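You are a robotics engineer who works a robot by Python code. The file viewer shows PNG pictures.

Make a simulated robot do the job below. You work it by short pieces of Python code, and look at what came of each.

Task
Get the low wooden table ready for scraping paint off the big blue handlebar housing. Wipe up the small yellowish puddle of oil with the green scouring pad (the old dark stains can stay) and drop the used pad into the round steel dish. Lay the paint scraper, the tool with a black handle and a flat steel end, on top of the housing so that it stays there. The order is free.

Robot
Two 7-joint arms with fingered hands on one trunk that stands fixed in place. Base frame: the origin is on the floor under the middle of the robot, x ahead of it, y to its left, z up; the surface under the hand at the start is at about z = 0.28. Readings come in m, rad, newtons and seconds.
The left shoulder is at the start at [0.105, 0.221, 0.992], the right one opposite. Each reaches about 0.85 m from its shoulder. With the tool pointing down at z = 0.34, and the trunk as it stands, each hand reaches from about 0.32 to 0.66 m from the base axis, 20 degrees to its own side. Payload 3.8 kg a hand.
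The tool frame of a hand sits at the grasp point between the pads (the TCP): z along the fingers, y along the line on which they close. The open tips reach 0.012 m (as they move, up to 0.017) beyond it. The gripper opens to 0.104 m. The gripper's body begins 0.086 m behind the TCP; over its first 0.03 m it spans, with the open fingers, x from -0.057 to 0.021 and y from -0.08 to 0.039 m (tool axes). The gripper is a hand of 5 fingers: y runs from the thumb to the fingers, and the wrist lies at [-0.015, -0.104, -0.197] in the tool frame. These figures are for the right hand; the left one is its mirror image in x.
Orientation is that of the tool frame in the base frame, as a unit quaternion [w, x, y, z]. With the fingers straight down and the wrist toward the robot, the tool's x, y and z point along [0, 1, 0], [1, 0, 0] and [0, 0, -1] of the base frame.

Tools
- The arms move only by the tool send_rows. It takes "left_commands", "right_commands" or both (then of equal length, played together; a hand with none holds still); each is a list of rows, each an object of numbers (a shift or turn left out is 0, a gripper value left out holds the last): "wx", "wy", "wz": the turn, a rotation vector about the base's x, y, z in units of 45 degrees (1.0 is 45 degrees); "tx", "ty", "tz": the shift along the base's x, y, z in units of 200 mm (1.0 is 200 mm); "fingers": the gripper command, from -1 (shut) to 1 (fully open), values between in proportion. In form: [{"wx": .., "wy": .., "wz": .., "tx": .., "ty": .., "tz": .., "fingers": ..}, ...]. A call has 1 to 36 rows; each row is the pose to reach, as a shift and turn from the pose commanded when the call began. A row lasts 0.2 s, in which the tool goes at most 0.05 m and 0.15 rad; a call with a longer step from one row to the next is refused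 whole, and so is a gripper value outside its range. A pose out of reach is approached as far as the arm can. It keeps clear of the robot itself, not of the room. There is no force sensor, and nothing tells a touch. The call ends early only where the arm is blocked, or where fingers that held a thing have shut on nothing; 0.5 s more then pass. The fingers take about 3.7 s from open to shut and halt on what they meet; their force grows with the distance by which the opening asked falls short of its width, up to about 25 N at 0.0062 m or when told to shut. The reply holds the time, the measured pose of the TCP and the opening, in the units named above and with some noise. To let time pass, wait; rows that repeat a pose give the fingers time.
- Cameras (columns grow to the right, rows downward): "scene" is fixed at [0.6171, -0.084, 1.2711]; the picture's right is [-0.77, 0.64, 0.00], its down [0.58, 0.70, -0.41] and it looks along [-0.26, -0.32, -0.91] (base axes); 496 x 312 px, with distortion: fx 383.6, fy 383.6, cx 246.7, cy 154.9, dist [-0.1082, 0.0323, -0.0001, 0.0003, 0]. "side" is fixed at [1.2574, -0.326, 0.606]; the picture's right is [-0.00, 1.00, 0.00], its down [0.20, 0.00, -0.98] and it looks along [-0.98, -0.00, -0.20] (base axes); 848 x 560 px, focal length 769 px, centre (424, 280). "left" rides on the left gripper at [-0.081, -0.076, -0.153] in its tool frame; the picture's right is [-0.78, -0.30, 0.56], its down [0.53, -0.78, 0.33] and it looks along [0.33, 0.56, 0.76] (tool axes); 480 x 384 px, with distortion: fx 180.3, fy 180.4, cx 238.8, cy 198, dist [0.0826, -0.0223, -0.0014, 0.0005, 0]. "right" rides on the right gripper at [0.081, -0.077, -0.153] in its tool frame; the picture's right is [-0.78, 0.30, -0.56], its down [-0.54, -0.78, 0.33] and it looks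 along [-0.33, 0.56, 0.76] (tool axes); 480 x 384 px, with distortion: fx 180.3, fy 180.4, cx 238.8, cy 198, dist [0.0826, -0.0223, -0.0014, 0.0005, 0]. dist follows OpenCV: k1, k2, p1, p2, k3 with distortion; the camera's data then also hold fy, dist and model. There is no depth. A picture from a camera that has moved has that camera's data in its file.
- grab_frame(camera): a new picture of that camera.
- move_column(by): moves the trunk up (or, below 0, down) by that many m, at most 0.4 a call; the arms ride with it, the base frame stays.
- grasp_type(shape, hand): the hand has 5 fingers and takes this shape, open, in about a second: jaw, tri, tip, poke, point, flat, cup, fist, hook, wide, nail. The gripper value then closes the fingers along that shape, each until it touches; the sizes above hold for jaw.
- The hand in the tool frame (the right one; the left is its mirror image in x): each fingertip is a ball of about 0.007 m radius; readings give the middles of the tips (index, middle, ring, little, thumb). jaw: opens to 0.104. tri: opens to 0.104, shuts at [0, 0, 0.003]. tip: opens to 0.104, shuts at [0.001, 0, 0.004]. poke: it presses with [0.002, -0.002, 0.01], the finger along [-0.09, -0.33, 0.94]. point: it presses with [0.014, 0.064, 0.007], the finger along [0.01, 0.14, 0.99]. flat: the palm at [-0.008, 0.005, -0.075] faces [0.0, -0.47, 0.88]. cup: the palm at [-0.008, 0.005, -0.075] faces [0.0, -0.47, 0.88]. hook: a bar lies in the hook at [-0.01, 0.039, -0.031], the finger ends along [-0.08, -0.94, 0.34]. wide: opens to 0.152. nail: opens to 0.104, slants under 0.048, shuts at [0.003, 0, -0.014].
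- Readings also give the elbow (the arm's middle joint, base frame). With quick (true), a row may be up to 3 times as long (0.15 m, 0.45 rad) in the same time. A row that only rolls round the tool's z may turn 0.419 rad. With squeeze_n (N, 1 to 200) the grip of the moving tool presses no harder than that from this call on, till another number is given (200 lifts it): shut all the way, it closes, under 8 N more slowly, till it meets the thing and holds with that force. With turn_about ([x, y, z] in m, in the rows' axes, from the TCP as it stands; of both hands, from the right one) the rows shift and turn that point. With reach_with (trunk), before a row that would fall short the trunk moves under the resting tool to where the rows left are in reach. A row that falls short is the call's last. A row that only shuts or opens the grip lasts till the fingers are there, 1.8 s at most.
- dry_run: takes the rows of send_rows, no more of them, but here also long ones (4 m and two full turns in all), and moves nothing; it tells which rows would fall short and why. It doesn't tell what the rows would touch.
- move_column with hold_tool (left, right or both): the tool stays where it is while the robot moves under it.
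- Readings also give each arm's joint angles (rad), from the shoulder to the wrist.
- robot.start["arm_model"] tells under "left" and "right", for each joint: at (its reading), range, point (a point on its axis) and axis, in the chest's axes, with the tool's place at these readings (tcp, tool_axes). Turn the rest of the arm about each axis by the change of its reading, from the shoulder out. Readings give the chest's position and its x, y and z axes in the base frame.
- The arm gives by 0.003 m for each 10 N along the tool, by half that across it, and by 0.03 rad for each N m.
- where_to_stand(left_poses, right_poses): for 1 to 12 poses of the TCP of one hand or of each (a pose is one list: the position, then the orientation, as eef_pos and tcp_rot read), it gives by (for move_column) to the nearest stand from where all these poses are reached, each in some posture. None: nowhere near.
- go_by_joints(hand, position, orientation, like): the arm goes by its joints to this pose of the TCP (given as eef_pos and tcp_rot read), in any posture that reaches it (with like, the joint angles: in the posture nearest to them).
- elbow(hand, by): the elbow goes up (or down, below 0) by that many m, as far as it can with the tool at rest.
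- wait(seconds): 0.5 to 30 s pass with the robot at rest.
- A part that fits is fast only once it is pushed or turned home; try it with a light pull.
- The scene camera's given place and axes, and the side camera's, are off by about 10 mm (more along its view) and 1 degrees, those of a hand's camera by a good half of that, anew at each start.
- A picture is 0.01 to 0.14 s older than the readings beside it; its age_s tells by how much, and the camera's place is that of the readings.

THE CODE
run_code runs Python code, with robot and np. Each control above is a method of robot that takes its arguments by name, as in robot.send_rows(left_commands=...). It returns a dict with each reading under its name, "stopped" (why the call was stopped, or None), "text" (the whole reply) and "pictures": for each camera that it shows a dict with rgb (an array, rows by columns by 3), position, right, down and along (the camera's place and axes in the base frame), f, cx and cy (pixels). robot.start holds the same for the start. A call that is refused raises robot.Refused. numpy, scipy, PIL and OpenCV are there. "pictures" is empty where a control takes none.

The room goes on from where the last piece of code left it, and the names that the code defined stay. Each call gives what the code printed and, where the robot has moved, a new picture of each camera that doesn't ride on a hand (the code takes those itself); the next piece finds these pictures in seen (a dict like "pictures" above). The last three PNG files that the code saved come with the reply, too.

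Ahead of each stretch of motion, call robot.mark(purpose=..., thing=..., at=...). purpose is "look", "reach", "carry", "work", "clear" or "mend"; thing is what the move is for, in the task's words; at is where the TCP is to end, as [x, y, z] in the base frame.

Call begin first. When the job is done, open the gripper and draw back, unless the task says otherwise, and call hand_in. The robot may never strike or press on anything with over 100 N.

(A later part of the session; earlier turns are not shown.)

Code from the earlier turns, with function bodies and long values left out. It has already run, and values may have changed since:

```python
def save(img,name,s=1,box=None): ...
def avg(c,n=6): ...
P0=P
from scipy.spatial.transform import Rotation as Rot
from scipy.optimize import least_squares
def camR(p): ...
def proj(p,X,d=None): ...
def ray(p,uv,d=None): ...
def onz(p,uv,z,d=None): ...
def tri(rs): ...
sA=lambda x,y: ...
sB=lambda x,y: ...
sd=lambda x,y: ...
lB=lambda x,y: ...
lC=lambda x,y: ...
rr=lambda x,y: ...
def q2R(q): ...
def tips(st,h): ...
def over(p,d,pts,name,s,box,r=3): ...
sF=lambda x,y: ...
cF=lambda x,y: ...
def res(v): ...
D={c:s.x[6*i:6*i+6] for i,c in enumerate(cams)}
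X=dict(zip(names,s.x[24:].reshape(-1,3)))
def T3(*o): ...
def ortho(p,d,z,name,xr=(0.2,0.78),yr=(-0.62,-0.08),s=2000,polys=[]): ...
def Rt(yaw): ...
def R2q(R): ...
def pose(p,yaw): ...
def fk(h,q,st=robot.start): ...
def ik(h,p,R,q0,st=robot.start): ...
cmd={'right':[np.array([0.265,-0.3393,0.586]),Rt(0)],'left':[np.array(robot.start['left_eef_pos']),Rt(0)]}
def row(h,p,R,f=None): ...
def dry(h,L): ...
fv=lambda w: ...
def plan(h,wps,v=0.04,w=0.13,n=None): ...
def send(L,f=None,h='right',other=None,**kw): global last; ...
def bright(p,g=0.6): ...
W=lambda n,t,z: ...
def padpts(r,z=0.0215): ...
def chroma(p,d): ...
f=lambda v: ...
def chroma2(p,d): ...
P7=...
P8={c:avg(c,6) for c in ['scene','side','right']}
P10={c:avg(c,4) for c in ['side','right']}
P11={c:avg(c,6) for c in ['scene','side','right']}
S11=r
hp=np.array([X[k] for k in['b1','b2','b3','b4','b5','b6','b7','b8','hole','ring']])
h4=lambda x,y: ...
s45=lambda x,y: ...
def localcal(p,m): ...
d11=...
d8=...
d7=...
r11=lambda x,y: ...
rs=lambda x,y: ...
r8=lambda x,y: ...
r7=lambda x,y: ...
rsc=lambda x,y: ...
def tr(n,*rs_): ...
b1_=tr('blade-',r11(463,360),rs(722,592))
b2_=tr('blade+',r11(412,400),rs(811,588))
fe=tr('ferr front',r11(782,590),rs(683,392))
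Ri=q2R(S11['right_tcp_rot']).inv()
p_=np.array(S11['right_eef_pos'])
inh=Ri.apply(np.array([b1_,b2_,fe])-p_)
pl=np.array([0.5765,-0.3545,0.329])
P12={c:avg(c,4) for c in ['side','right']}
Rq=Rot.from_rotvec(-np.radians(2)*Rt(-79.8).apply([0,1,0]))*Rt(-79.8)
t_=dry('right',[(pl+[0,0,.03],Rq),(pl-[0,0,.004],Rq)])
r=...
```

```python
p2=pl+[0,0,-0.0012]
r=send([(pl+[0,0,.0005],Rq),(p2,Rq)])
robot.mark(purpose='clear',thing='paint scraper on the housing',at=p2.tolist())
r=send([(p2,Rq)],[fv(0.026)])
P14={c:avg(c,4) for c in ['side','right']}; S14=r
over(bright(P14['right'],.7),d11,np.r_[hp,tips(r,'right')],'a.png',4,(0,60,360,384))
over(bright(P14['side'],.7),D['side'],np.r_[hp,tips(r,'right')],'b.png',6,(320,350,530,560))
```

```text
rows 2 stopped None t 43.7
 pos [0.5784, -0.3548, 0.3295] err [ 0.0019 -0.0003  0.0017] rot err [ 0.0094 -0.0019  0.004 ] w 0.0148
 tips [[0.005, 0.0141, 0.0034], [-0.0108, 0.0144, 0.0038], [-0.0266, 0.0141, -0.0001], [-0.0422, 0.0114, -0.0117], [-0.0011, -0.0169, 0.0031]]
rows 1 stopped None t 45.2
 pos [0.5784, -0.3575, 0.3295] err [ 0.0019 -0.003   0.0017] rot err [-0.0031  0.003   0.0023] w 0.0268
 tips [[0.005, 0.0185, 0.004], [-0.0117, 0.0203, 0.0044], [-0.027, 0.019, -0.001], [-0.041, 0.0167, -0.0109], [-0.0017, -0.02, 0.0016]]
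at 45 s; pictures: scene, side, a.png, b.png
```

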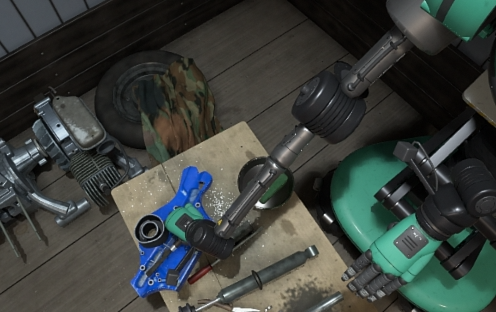

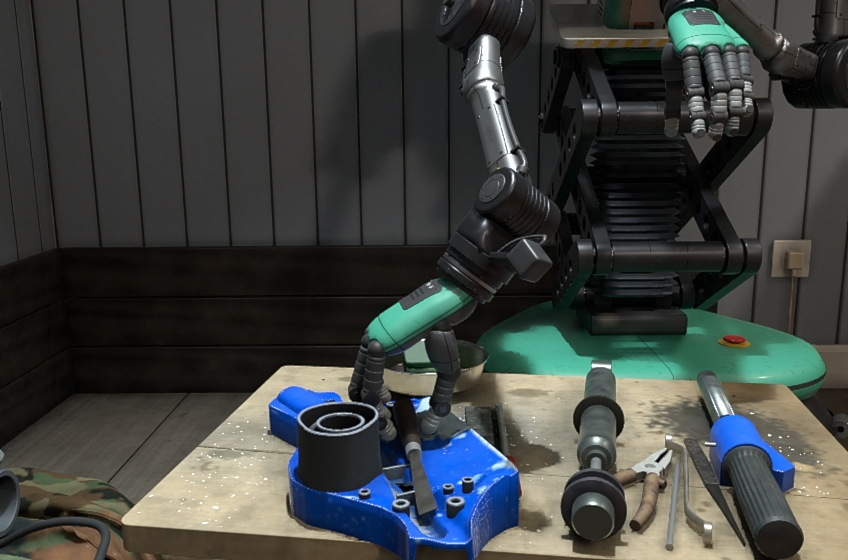

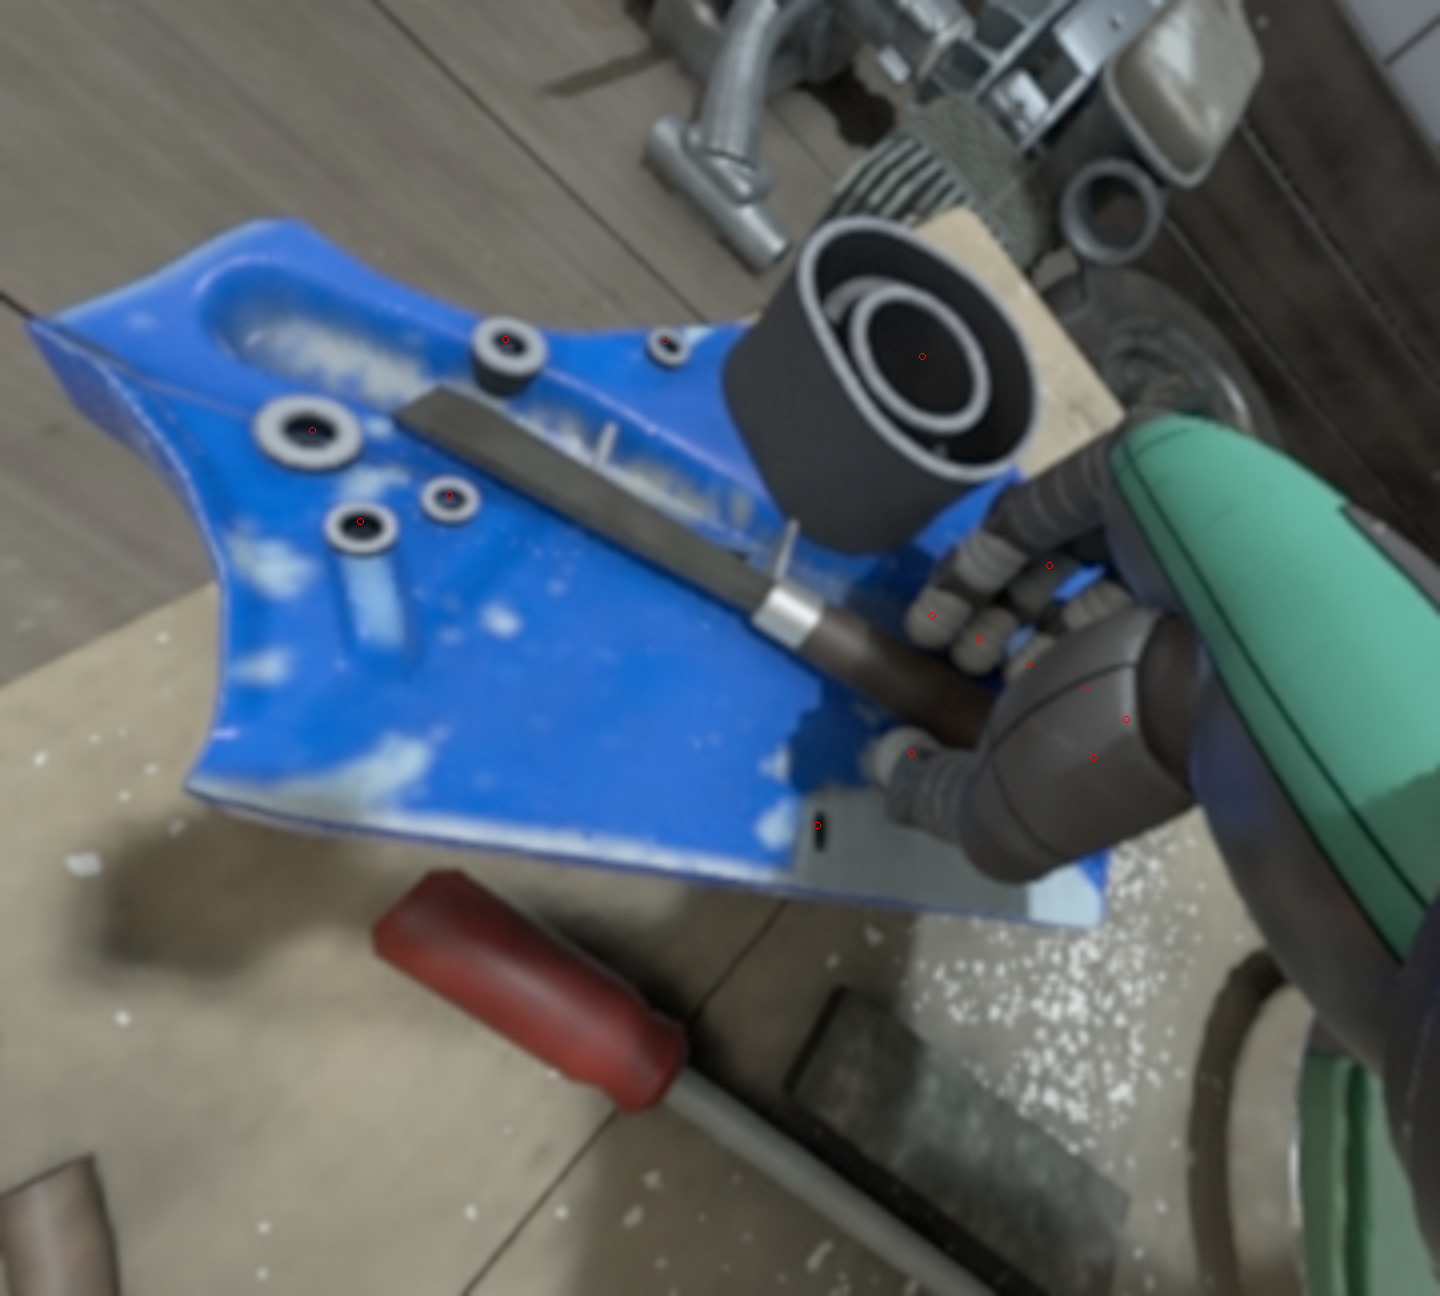

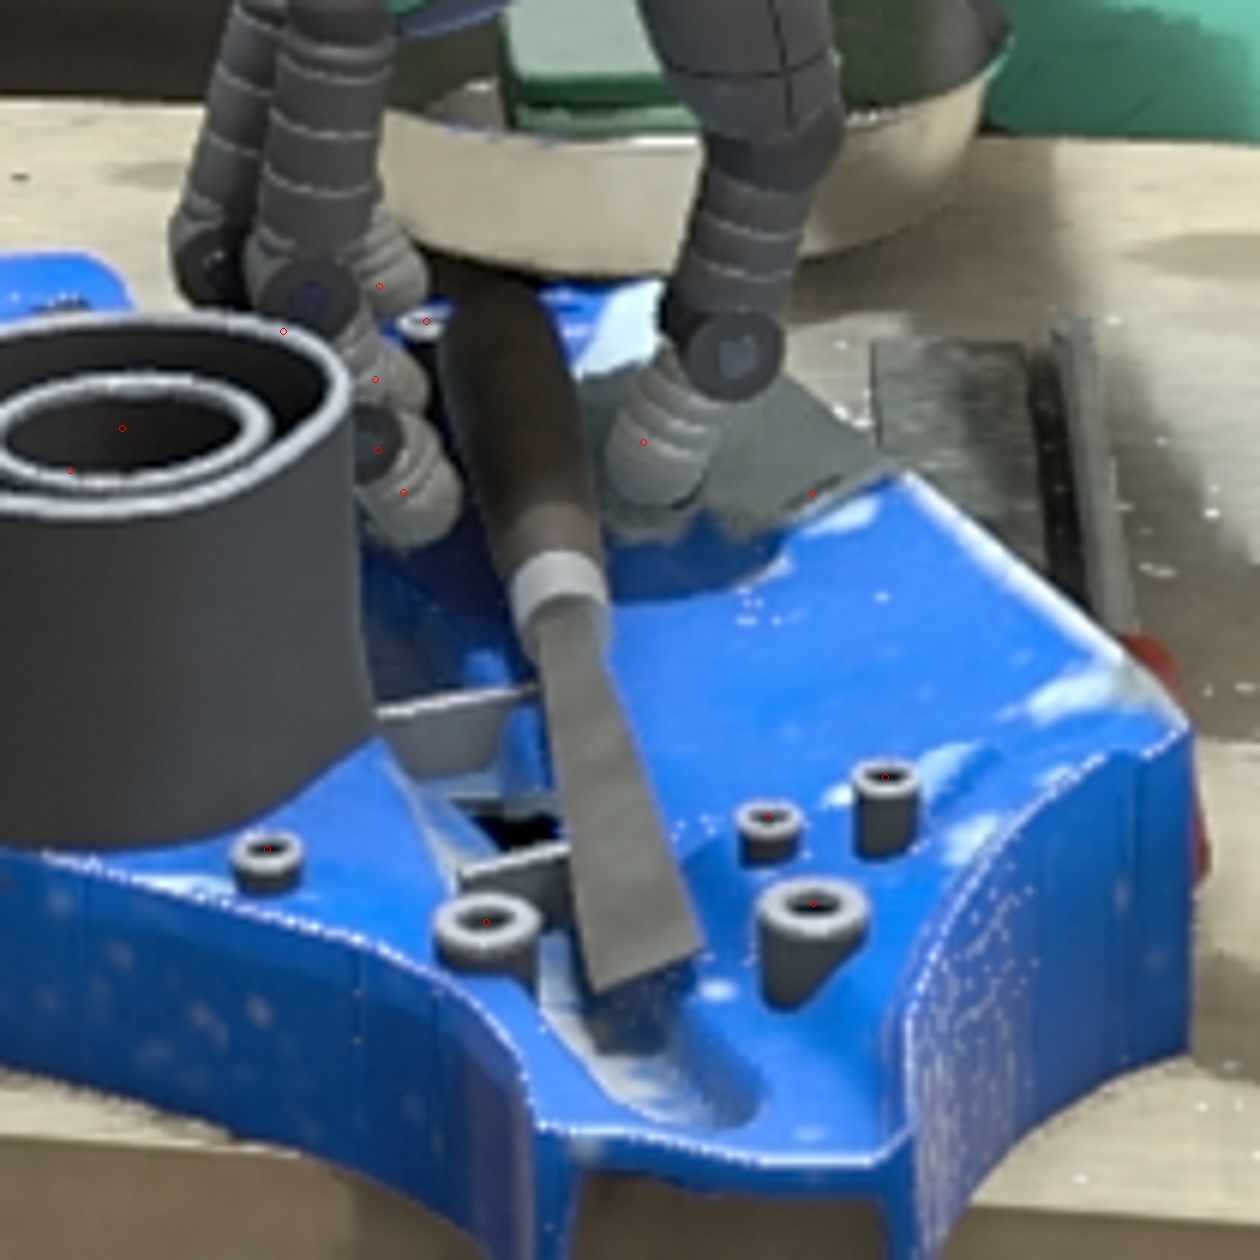

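```python
end=np.array([0.45,-0.38,0.48])
robot.mark(purpose='clear',thing='paint scraper on the housing',at=end.tolist())
up=p2+[0.0005,-0.002,0]
L0=[(up+[0,0,z],Rq) for z in(0.005,0.014,0.028,0.046)]
keep=cmd['right']; cmd['right']=[L0[-1][0],Rq]
L1=plan('right',[([.56,-.358,.41],Rt(-78)),(end,Rt(-68))],v=0.022); cmd['right']=keep
L=L0+L1; t_=dry('right',L); print(t_)
if t_.startswith('every'):
    r=send(L,[fv(0.026)]*3+[1]*(len(L)-3))
P15={c:avg(c,8) for c in ['scene','side','right']}; S15=r
save(P15['scene']['rgb'],'a.png',5,(100,110,370,312))
save(P15['side']['rgb'],'b.png',4,(250,320,640,560))
save(bright(P15['right'],.8)['rgb'],'c.png',3)
```

```text
every row is in reach
right fingertips at the last pose, as now bent (base frame): [[0.462, -0.395, 0.476], [0.447, -0.402, 0.476], [0.432, -0.408, 0.48], [0.418, -0.411, 0.492], [0.442, -0.362, 0.478]]
rows 13 stopped None t 48.3
 pos [0.4508, -0.3806, 0.481] err [ 0.0008 -0.0006  0.001 ] rot err [-0.0035 -0.0027  0.0002] w 0.0972
 tips [[0.0065, 0.055, 0.0041], [-0.0108, 0.0592, 0.004], [-0.0265, 0.0588, 0.0003], [-0.0434, 0.0571, -0.019], [0.0001, -0.059, 0.0012]]
at 63 s; pictures: scene, side, a.png, b.png, c.png
```

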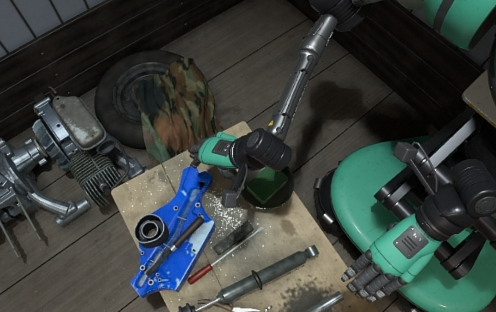

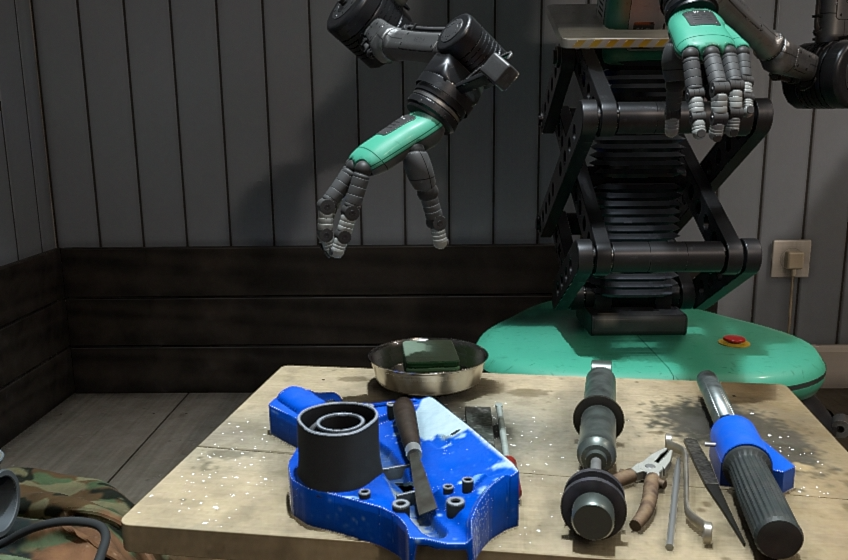

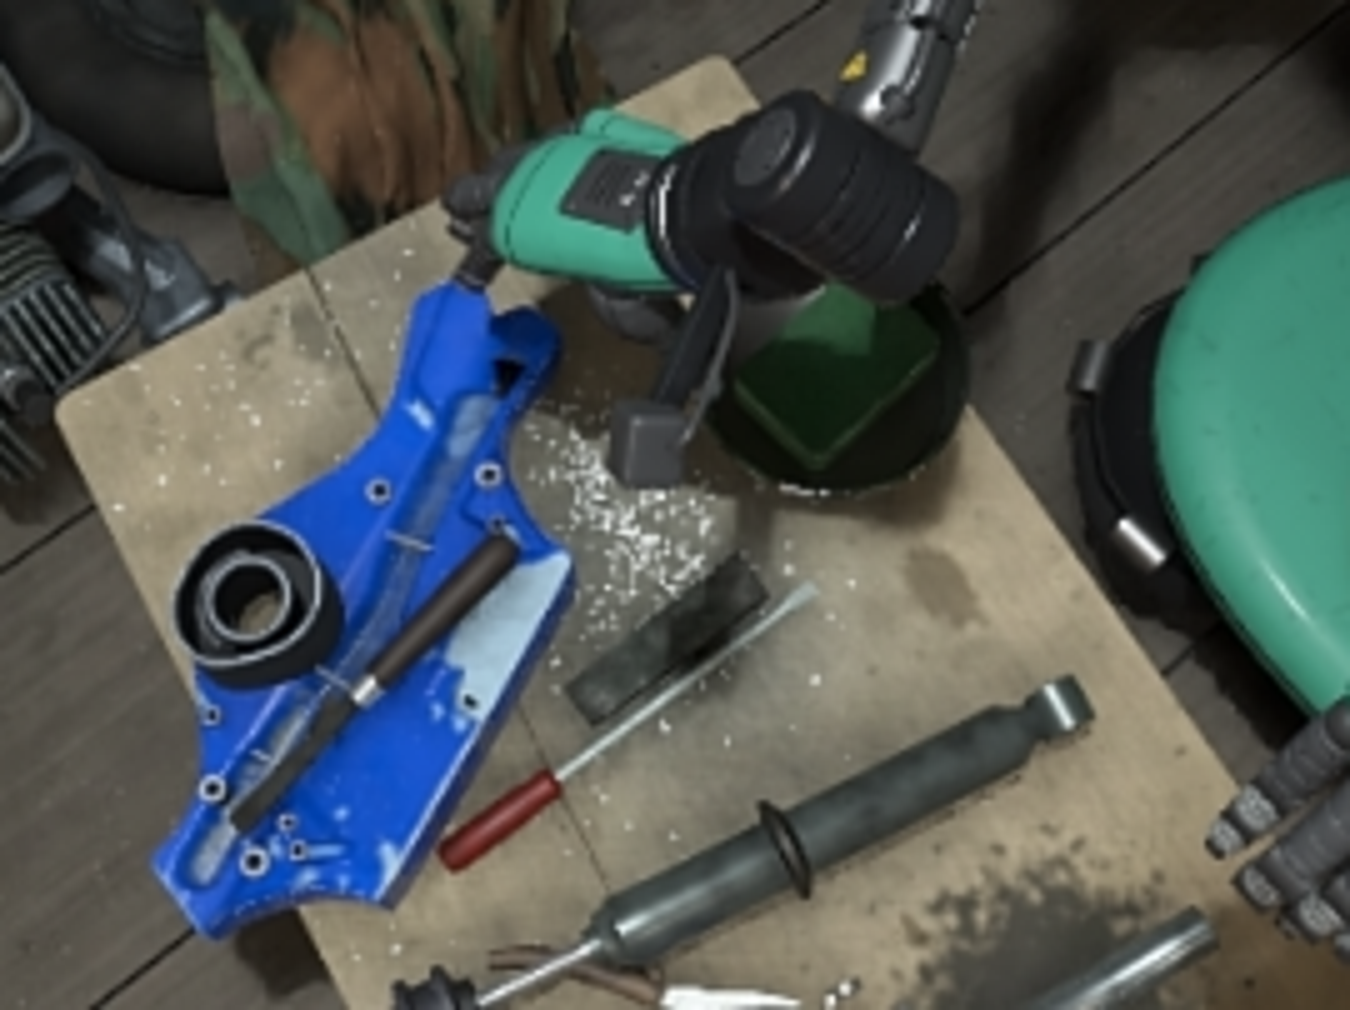

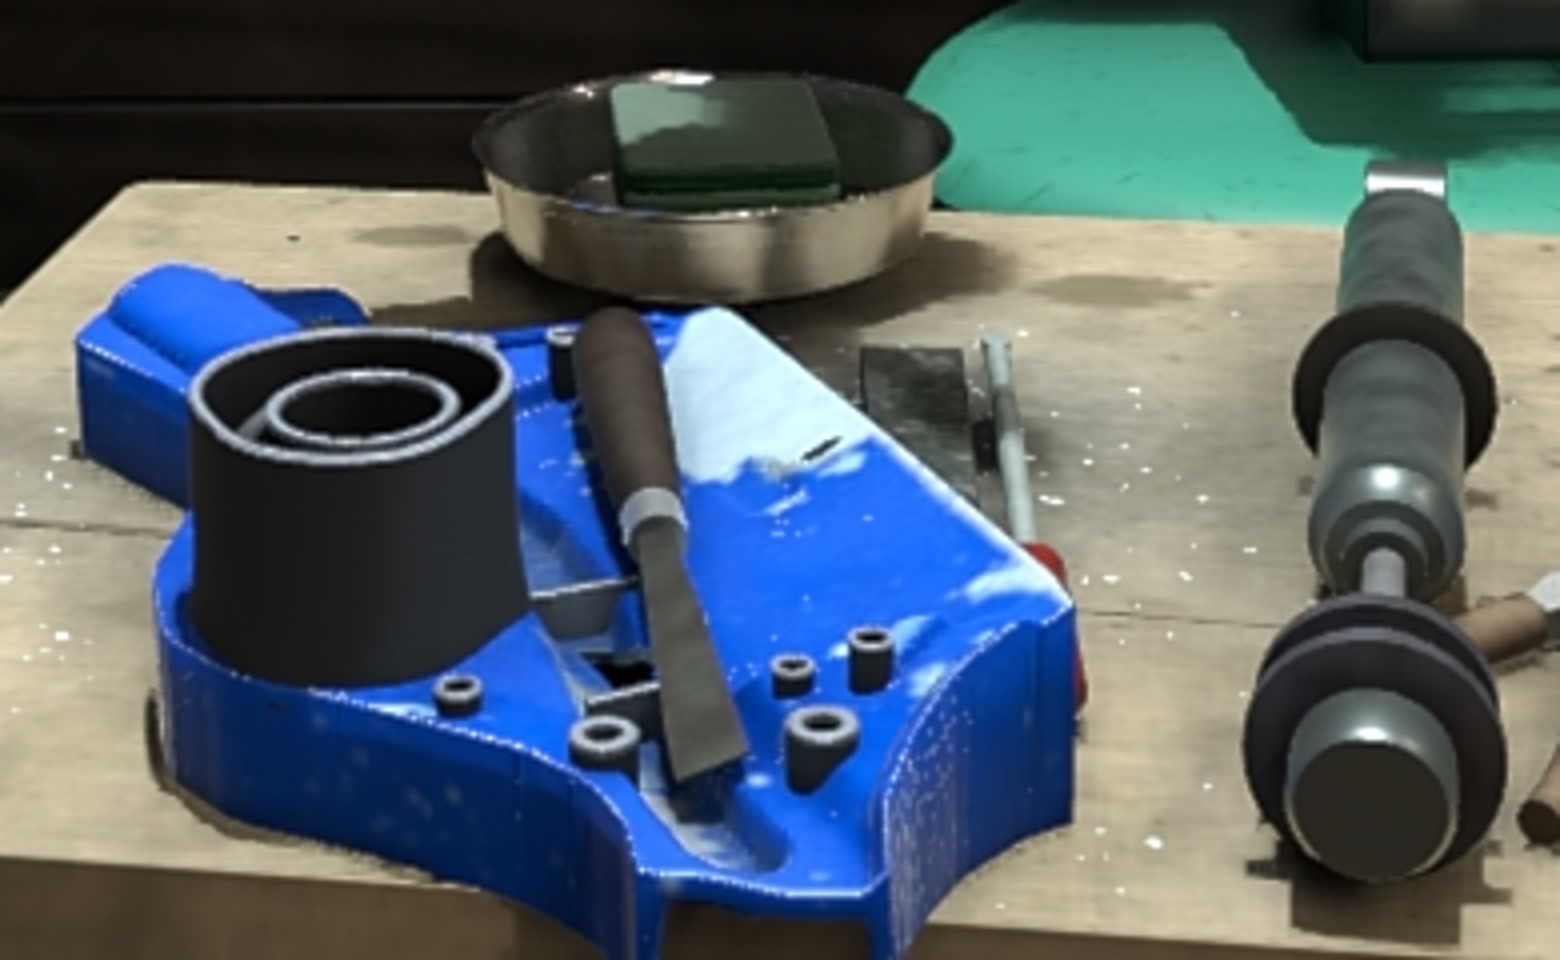

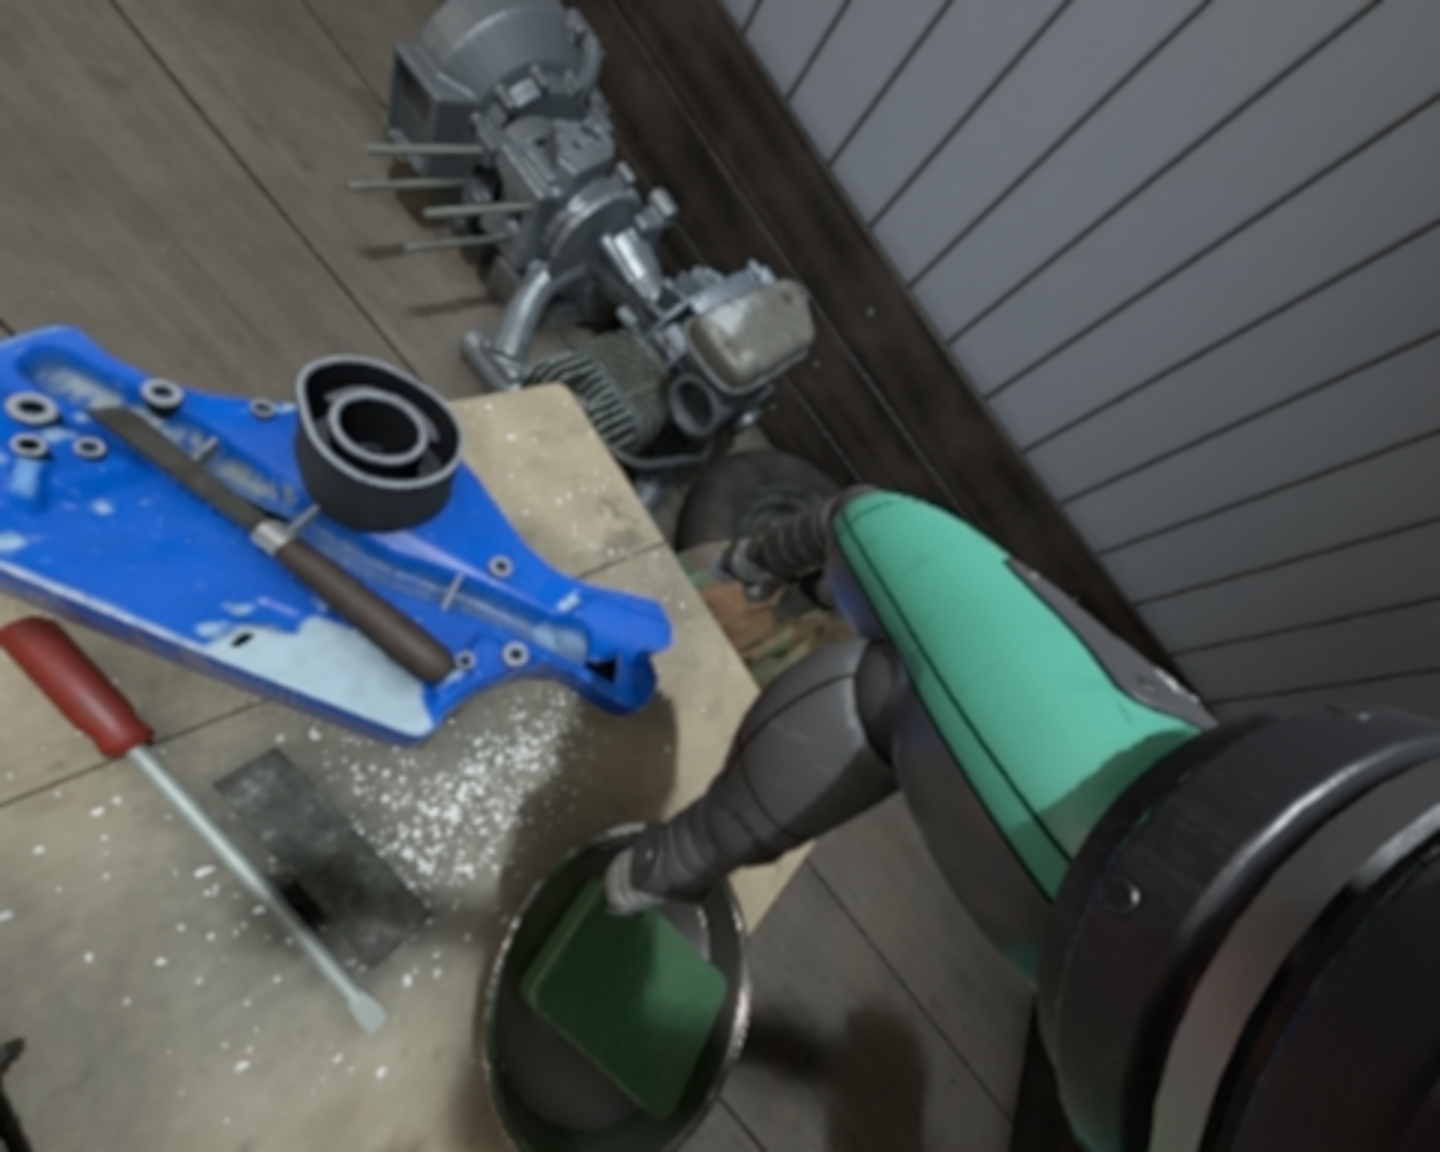

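```python
ims=[]
for i in range(6):
    g=robot.grab_frame(camera='side'); ims.append(g['pictures']['side']['rgb'].astype(float)); print(g.get('time_s'),g['text'][:80].replace('\n',' | '))
box=(slice(385,530),slice(370,470))
m=np.mean(ims,0)
save(np.hstack([P14['side']['rgb'][box],P15['side']['rgb'][box],m[box],np.clip(np.abs(m-P15['side']['rgb'])[box]*8,0,255)]),'a.png',4)
save(np.clip(np.abs(m-P15['side']['rgb'])*8,0,255),'b.png',1.5)
save(np.hstack([P0['scene']['rgb'][110:220,180:310],P10['side']['rgb'][0:110,0:0],P8['scene']['rgb'][110:220,180:310]]),'c.png',6)
```

```text
None taken
None taken
None taken
None taken
None taken
None taken
at 68 s; pictures: a.png, b.png, c.png
```

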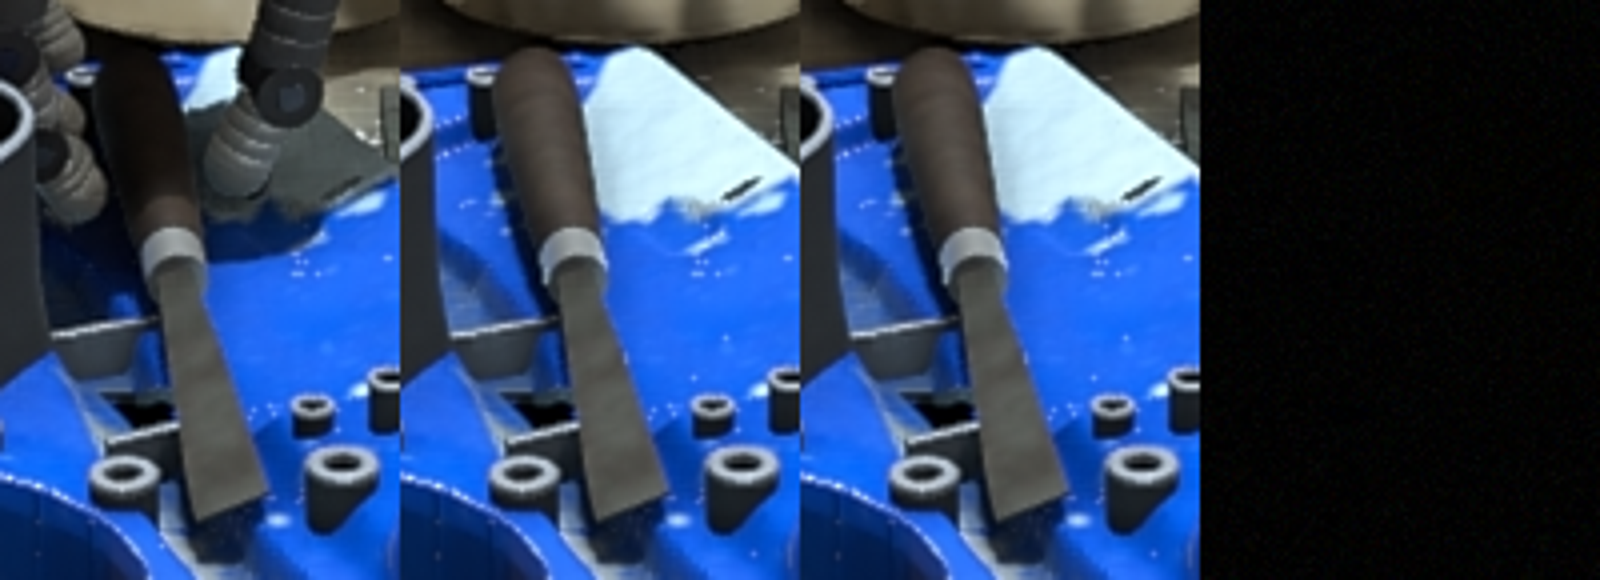

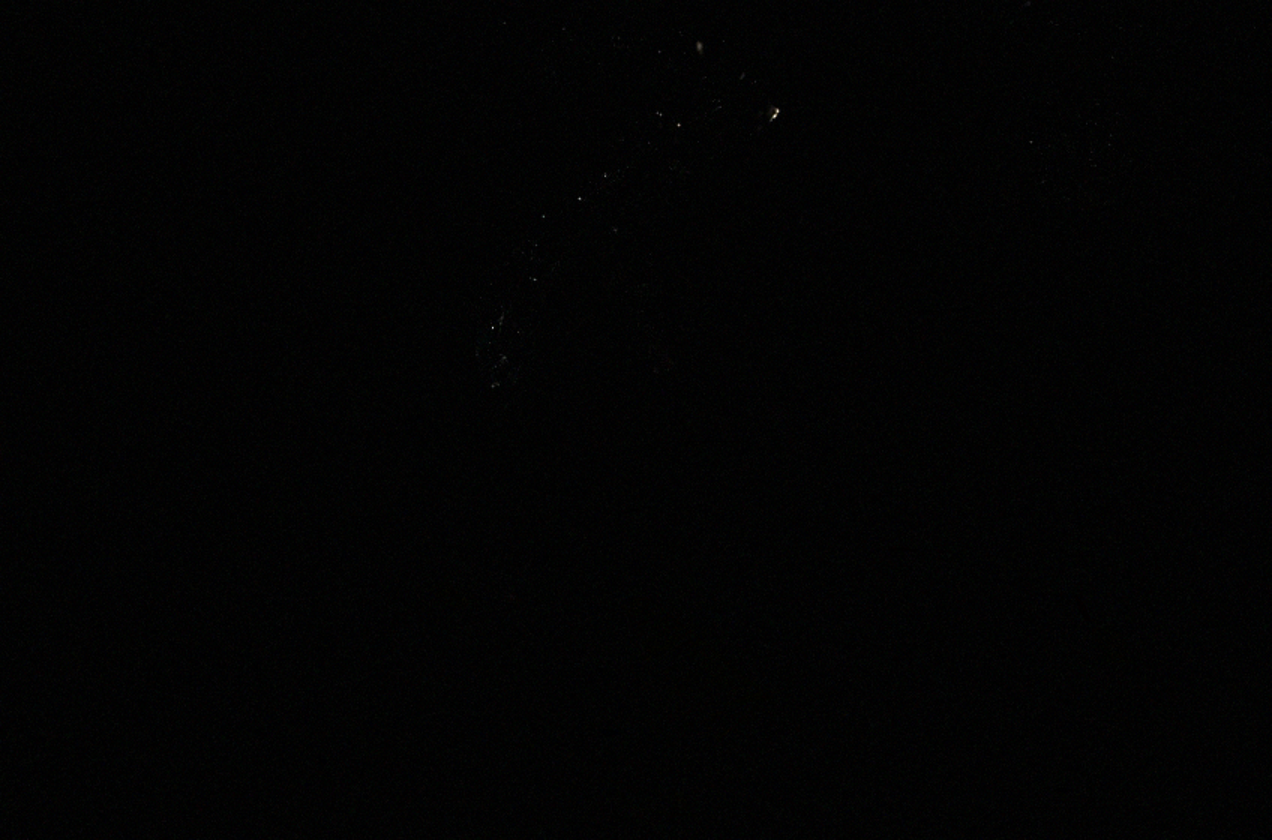

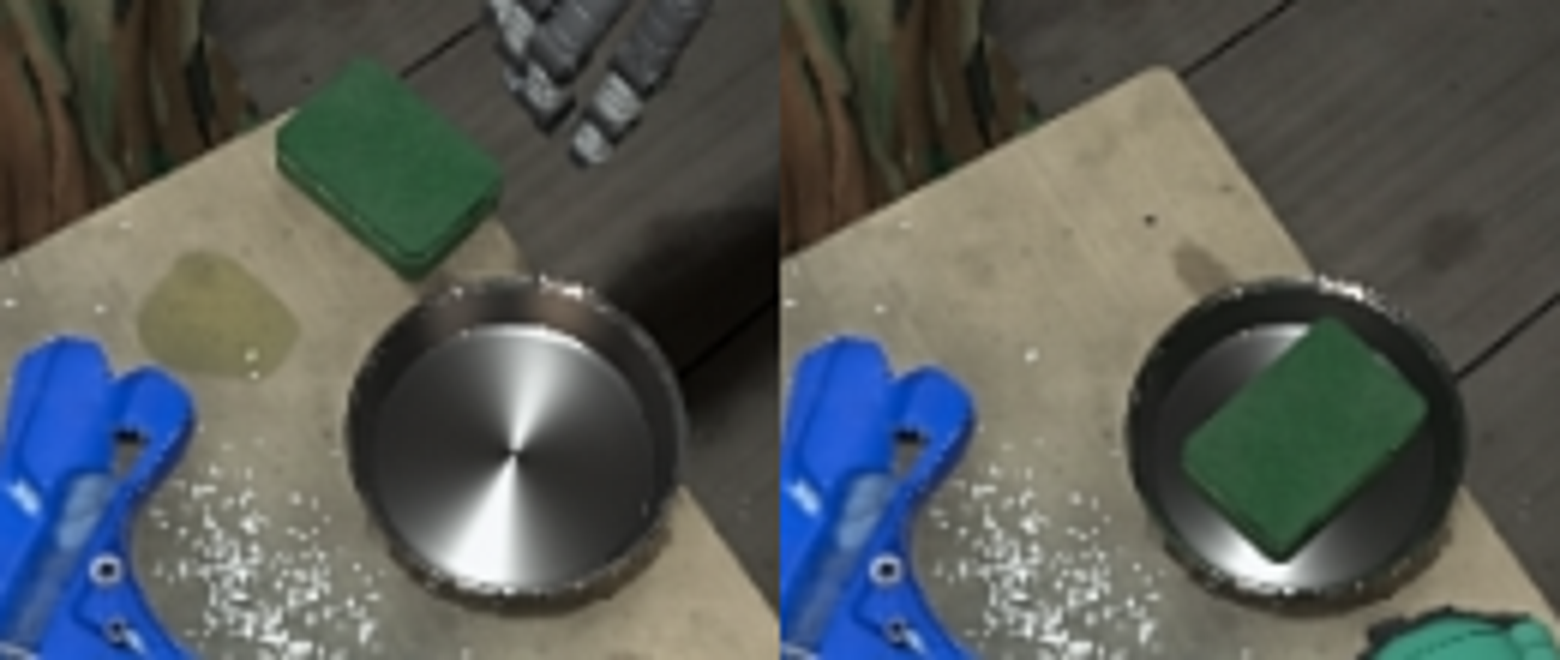

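Request:
hand_in()

```text
Handed in.
```

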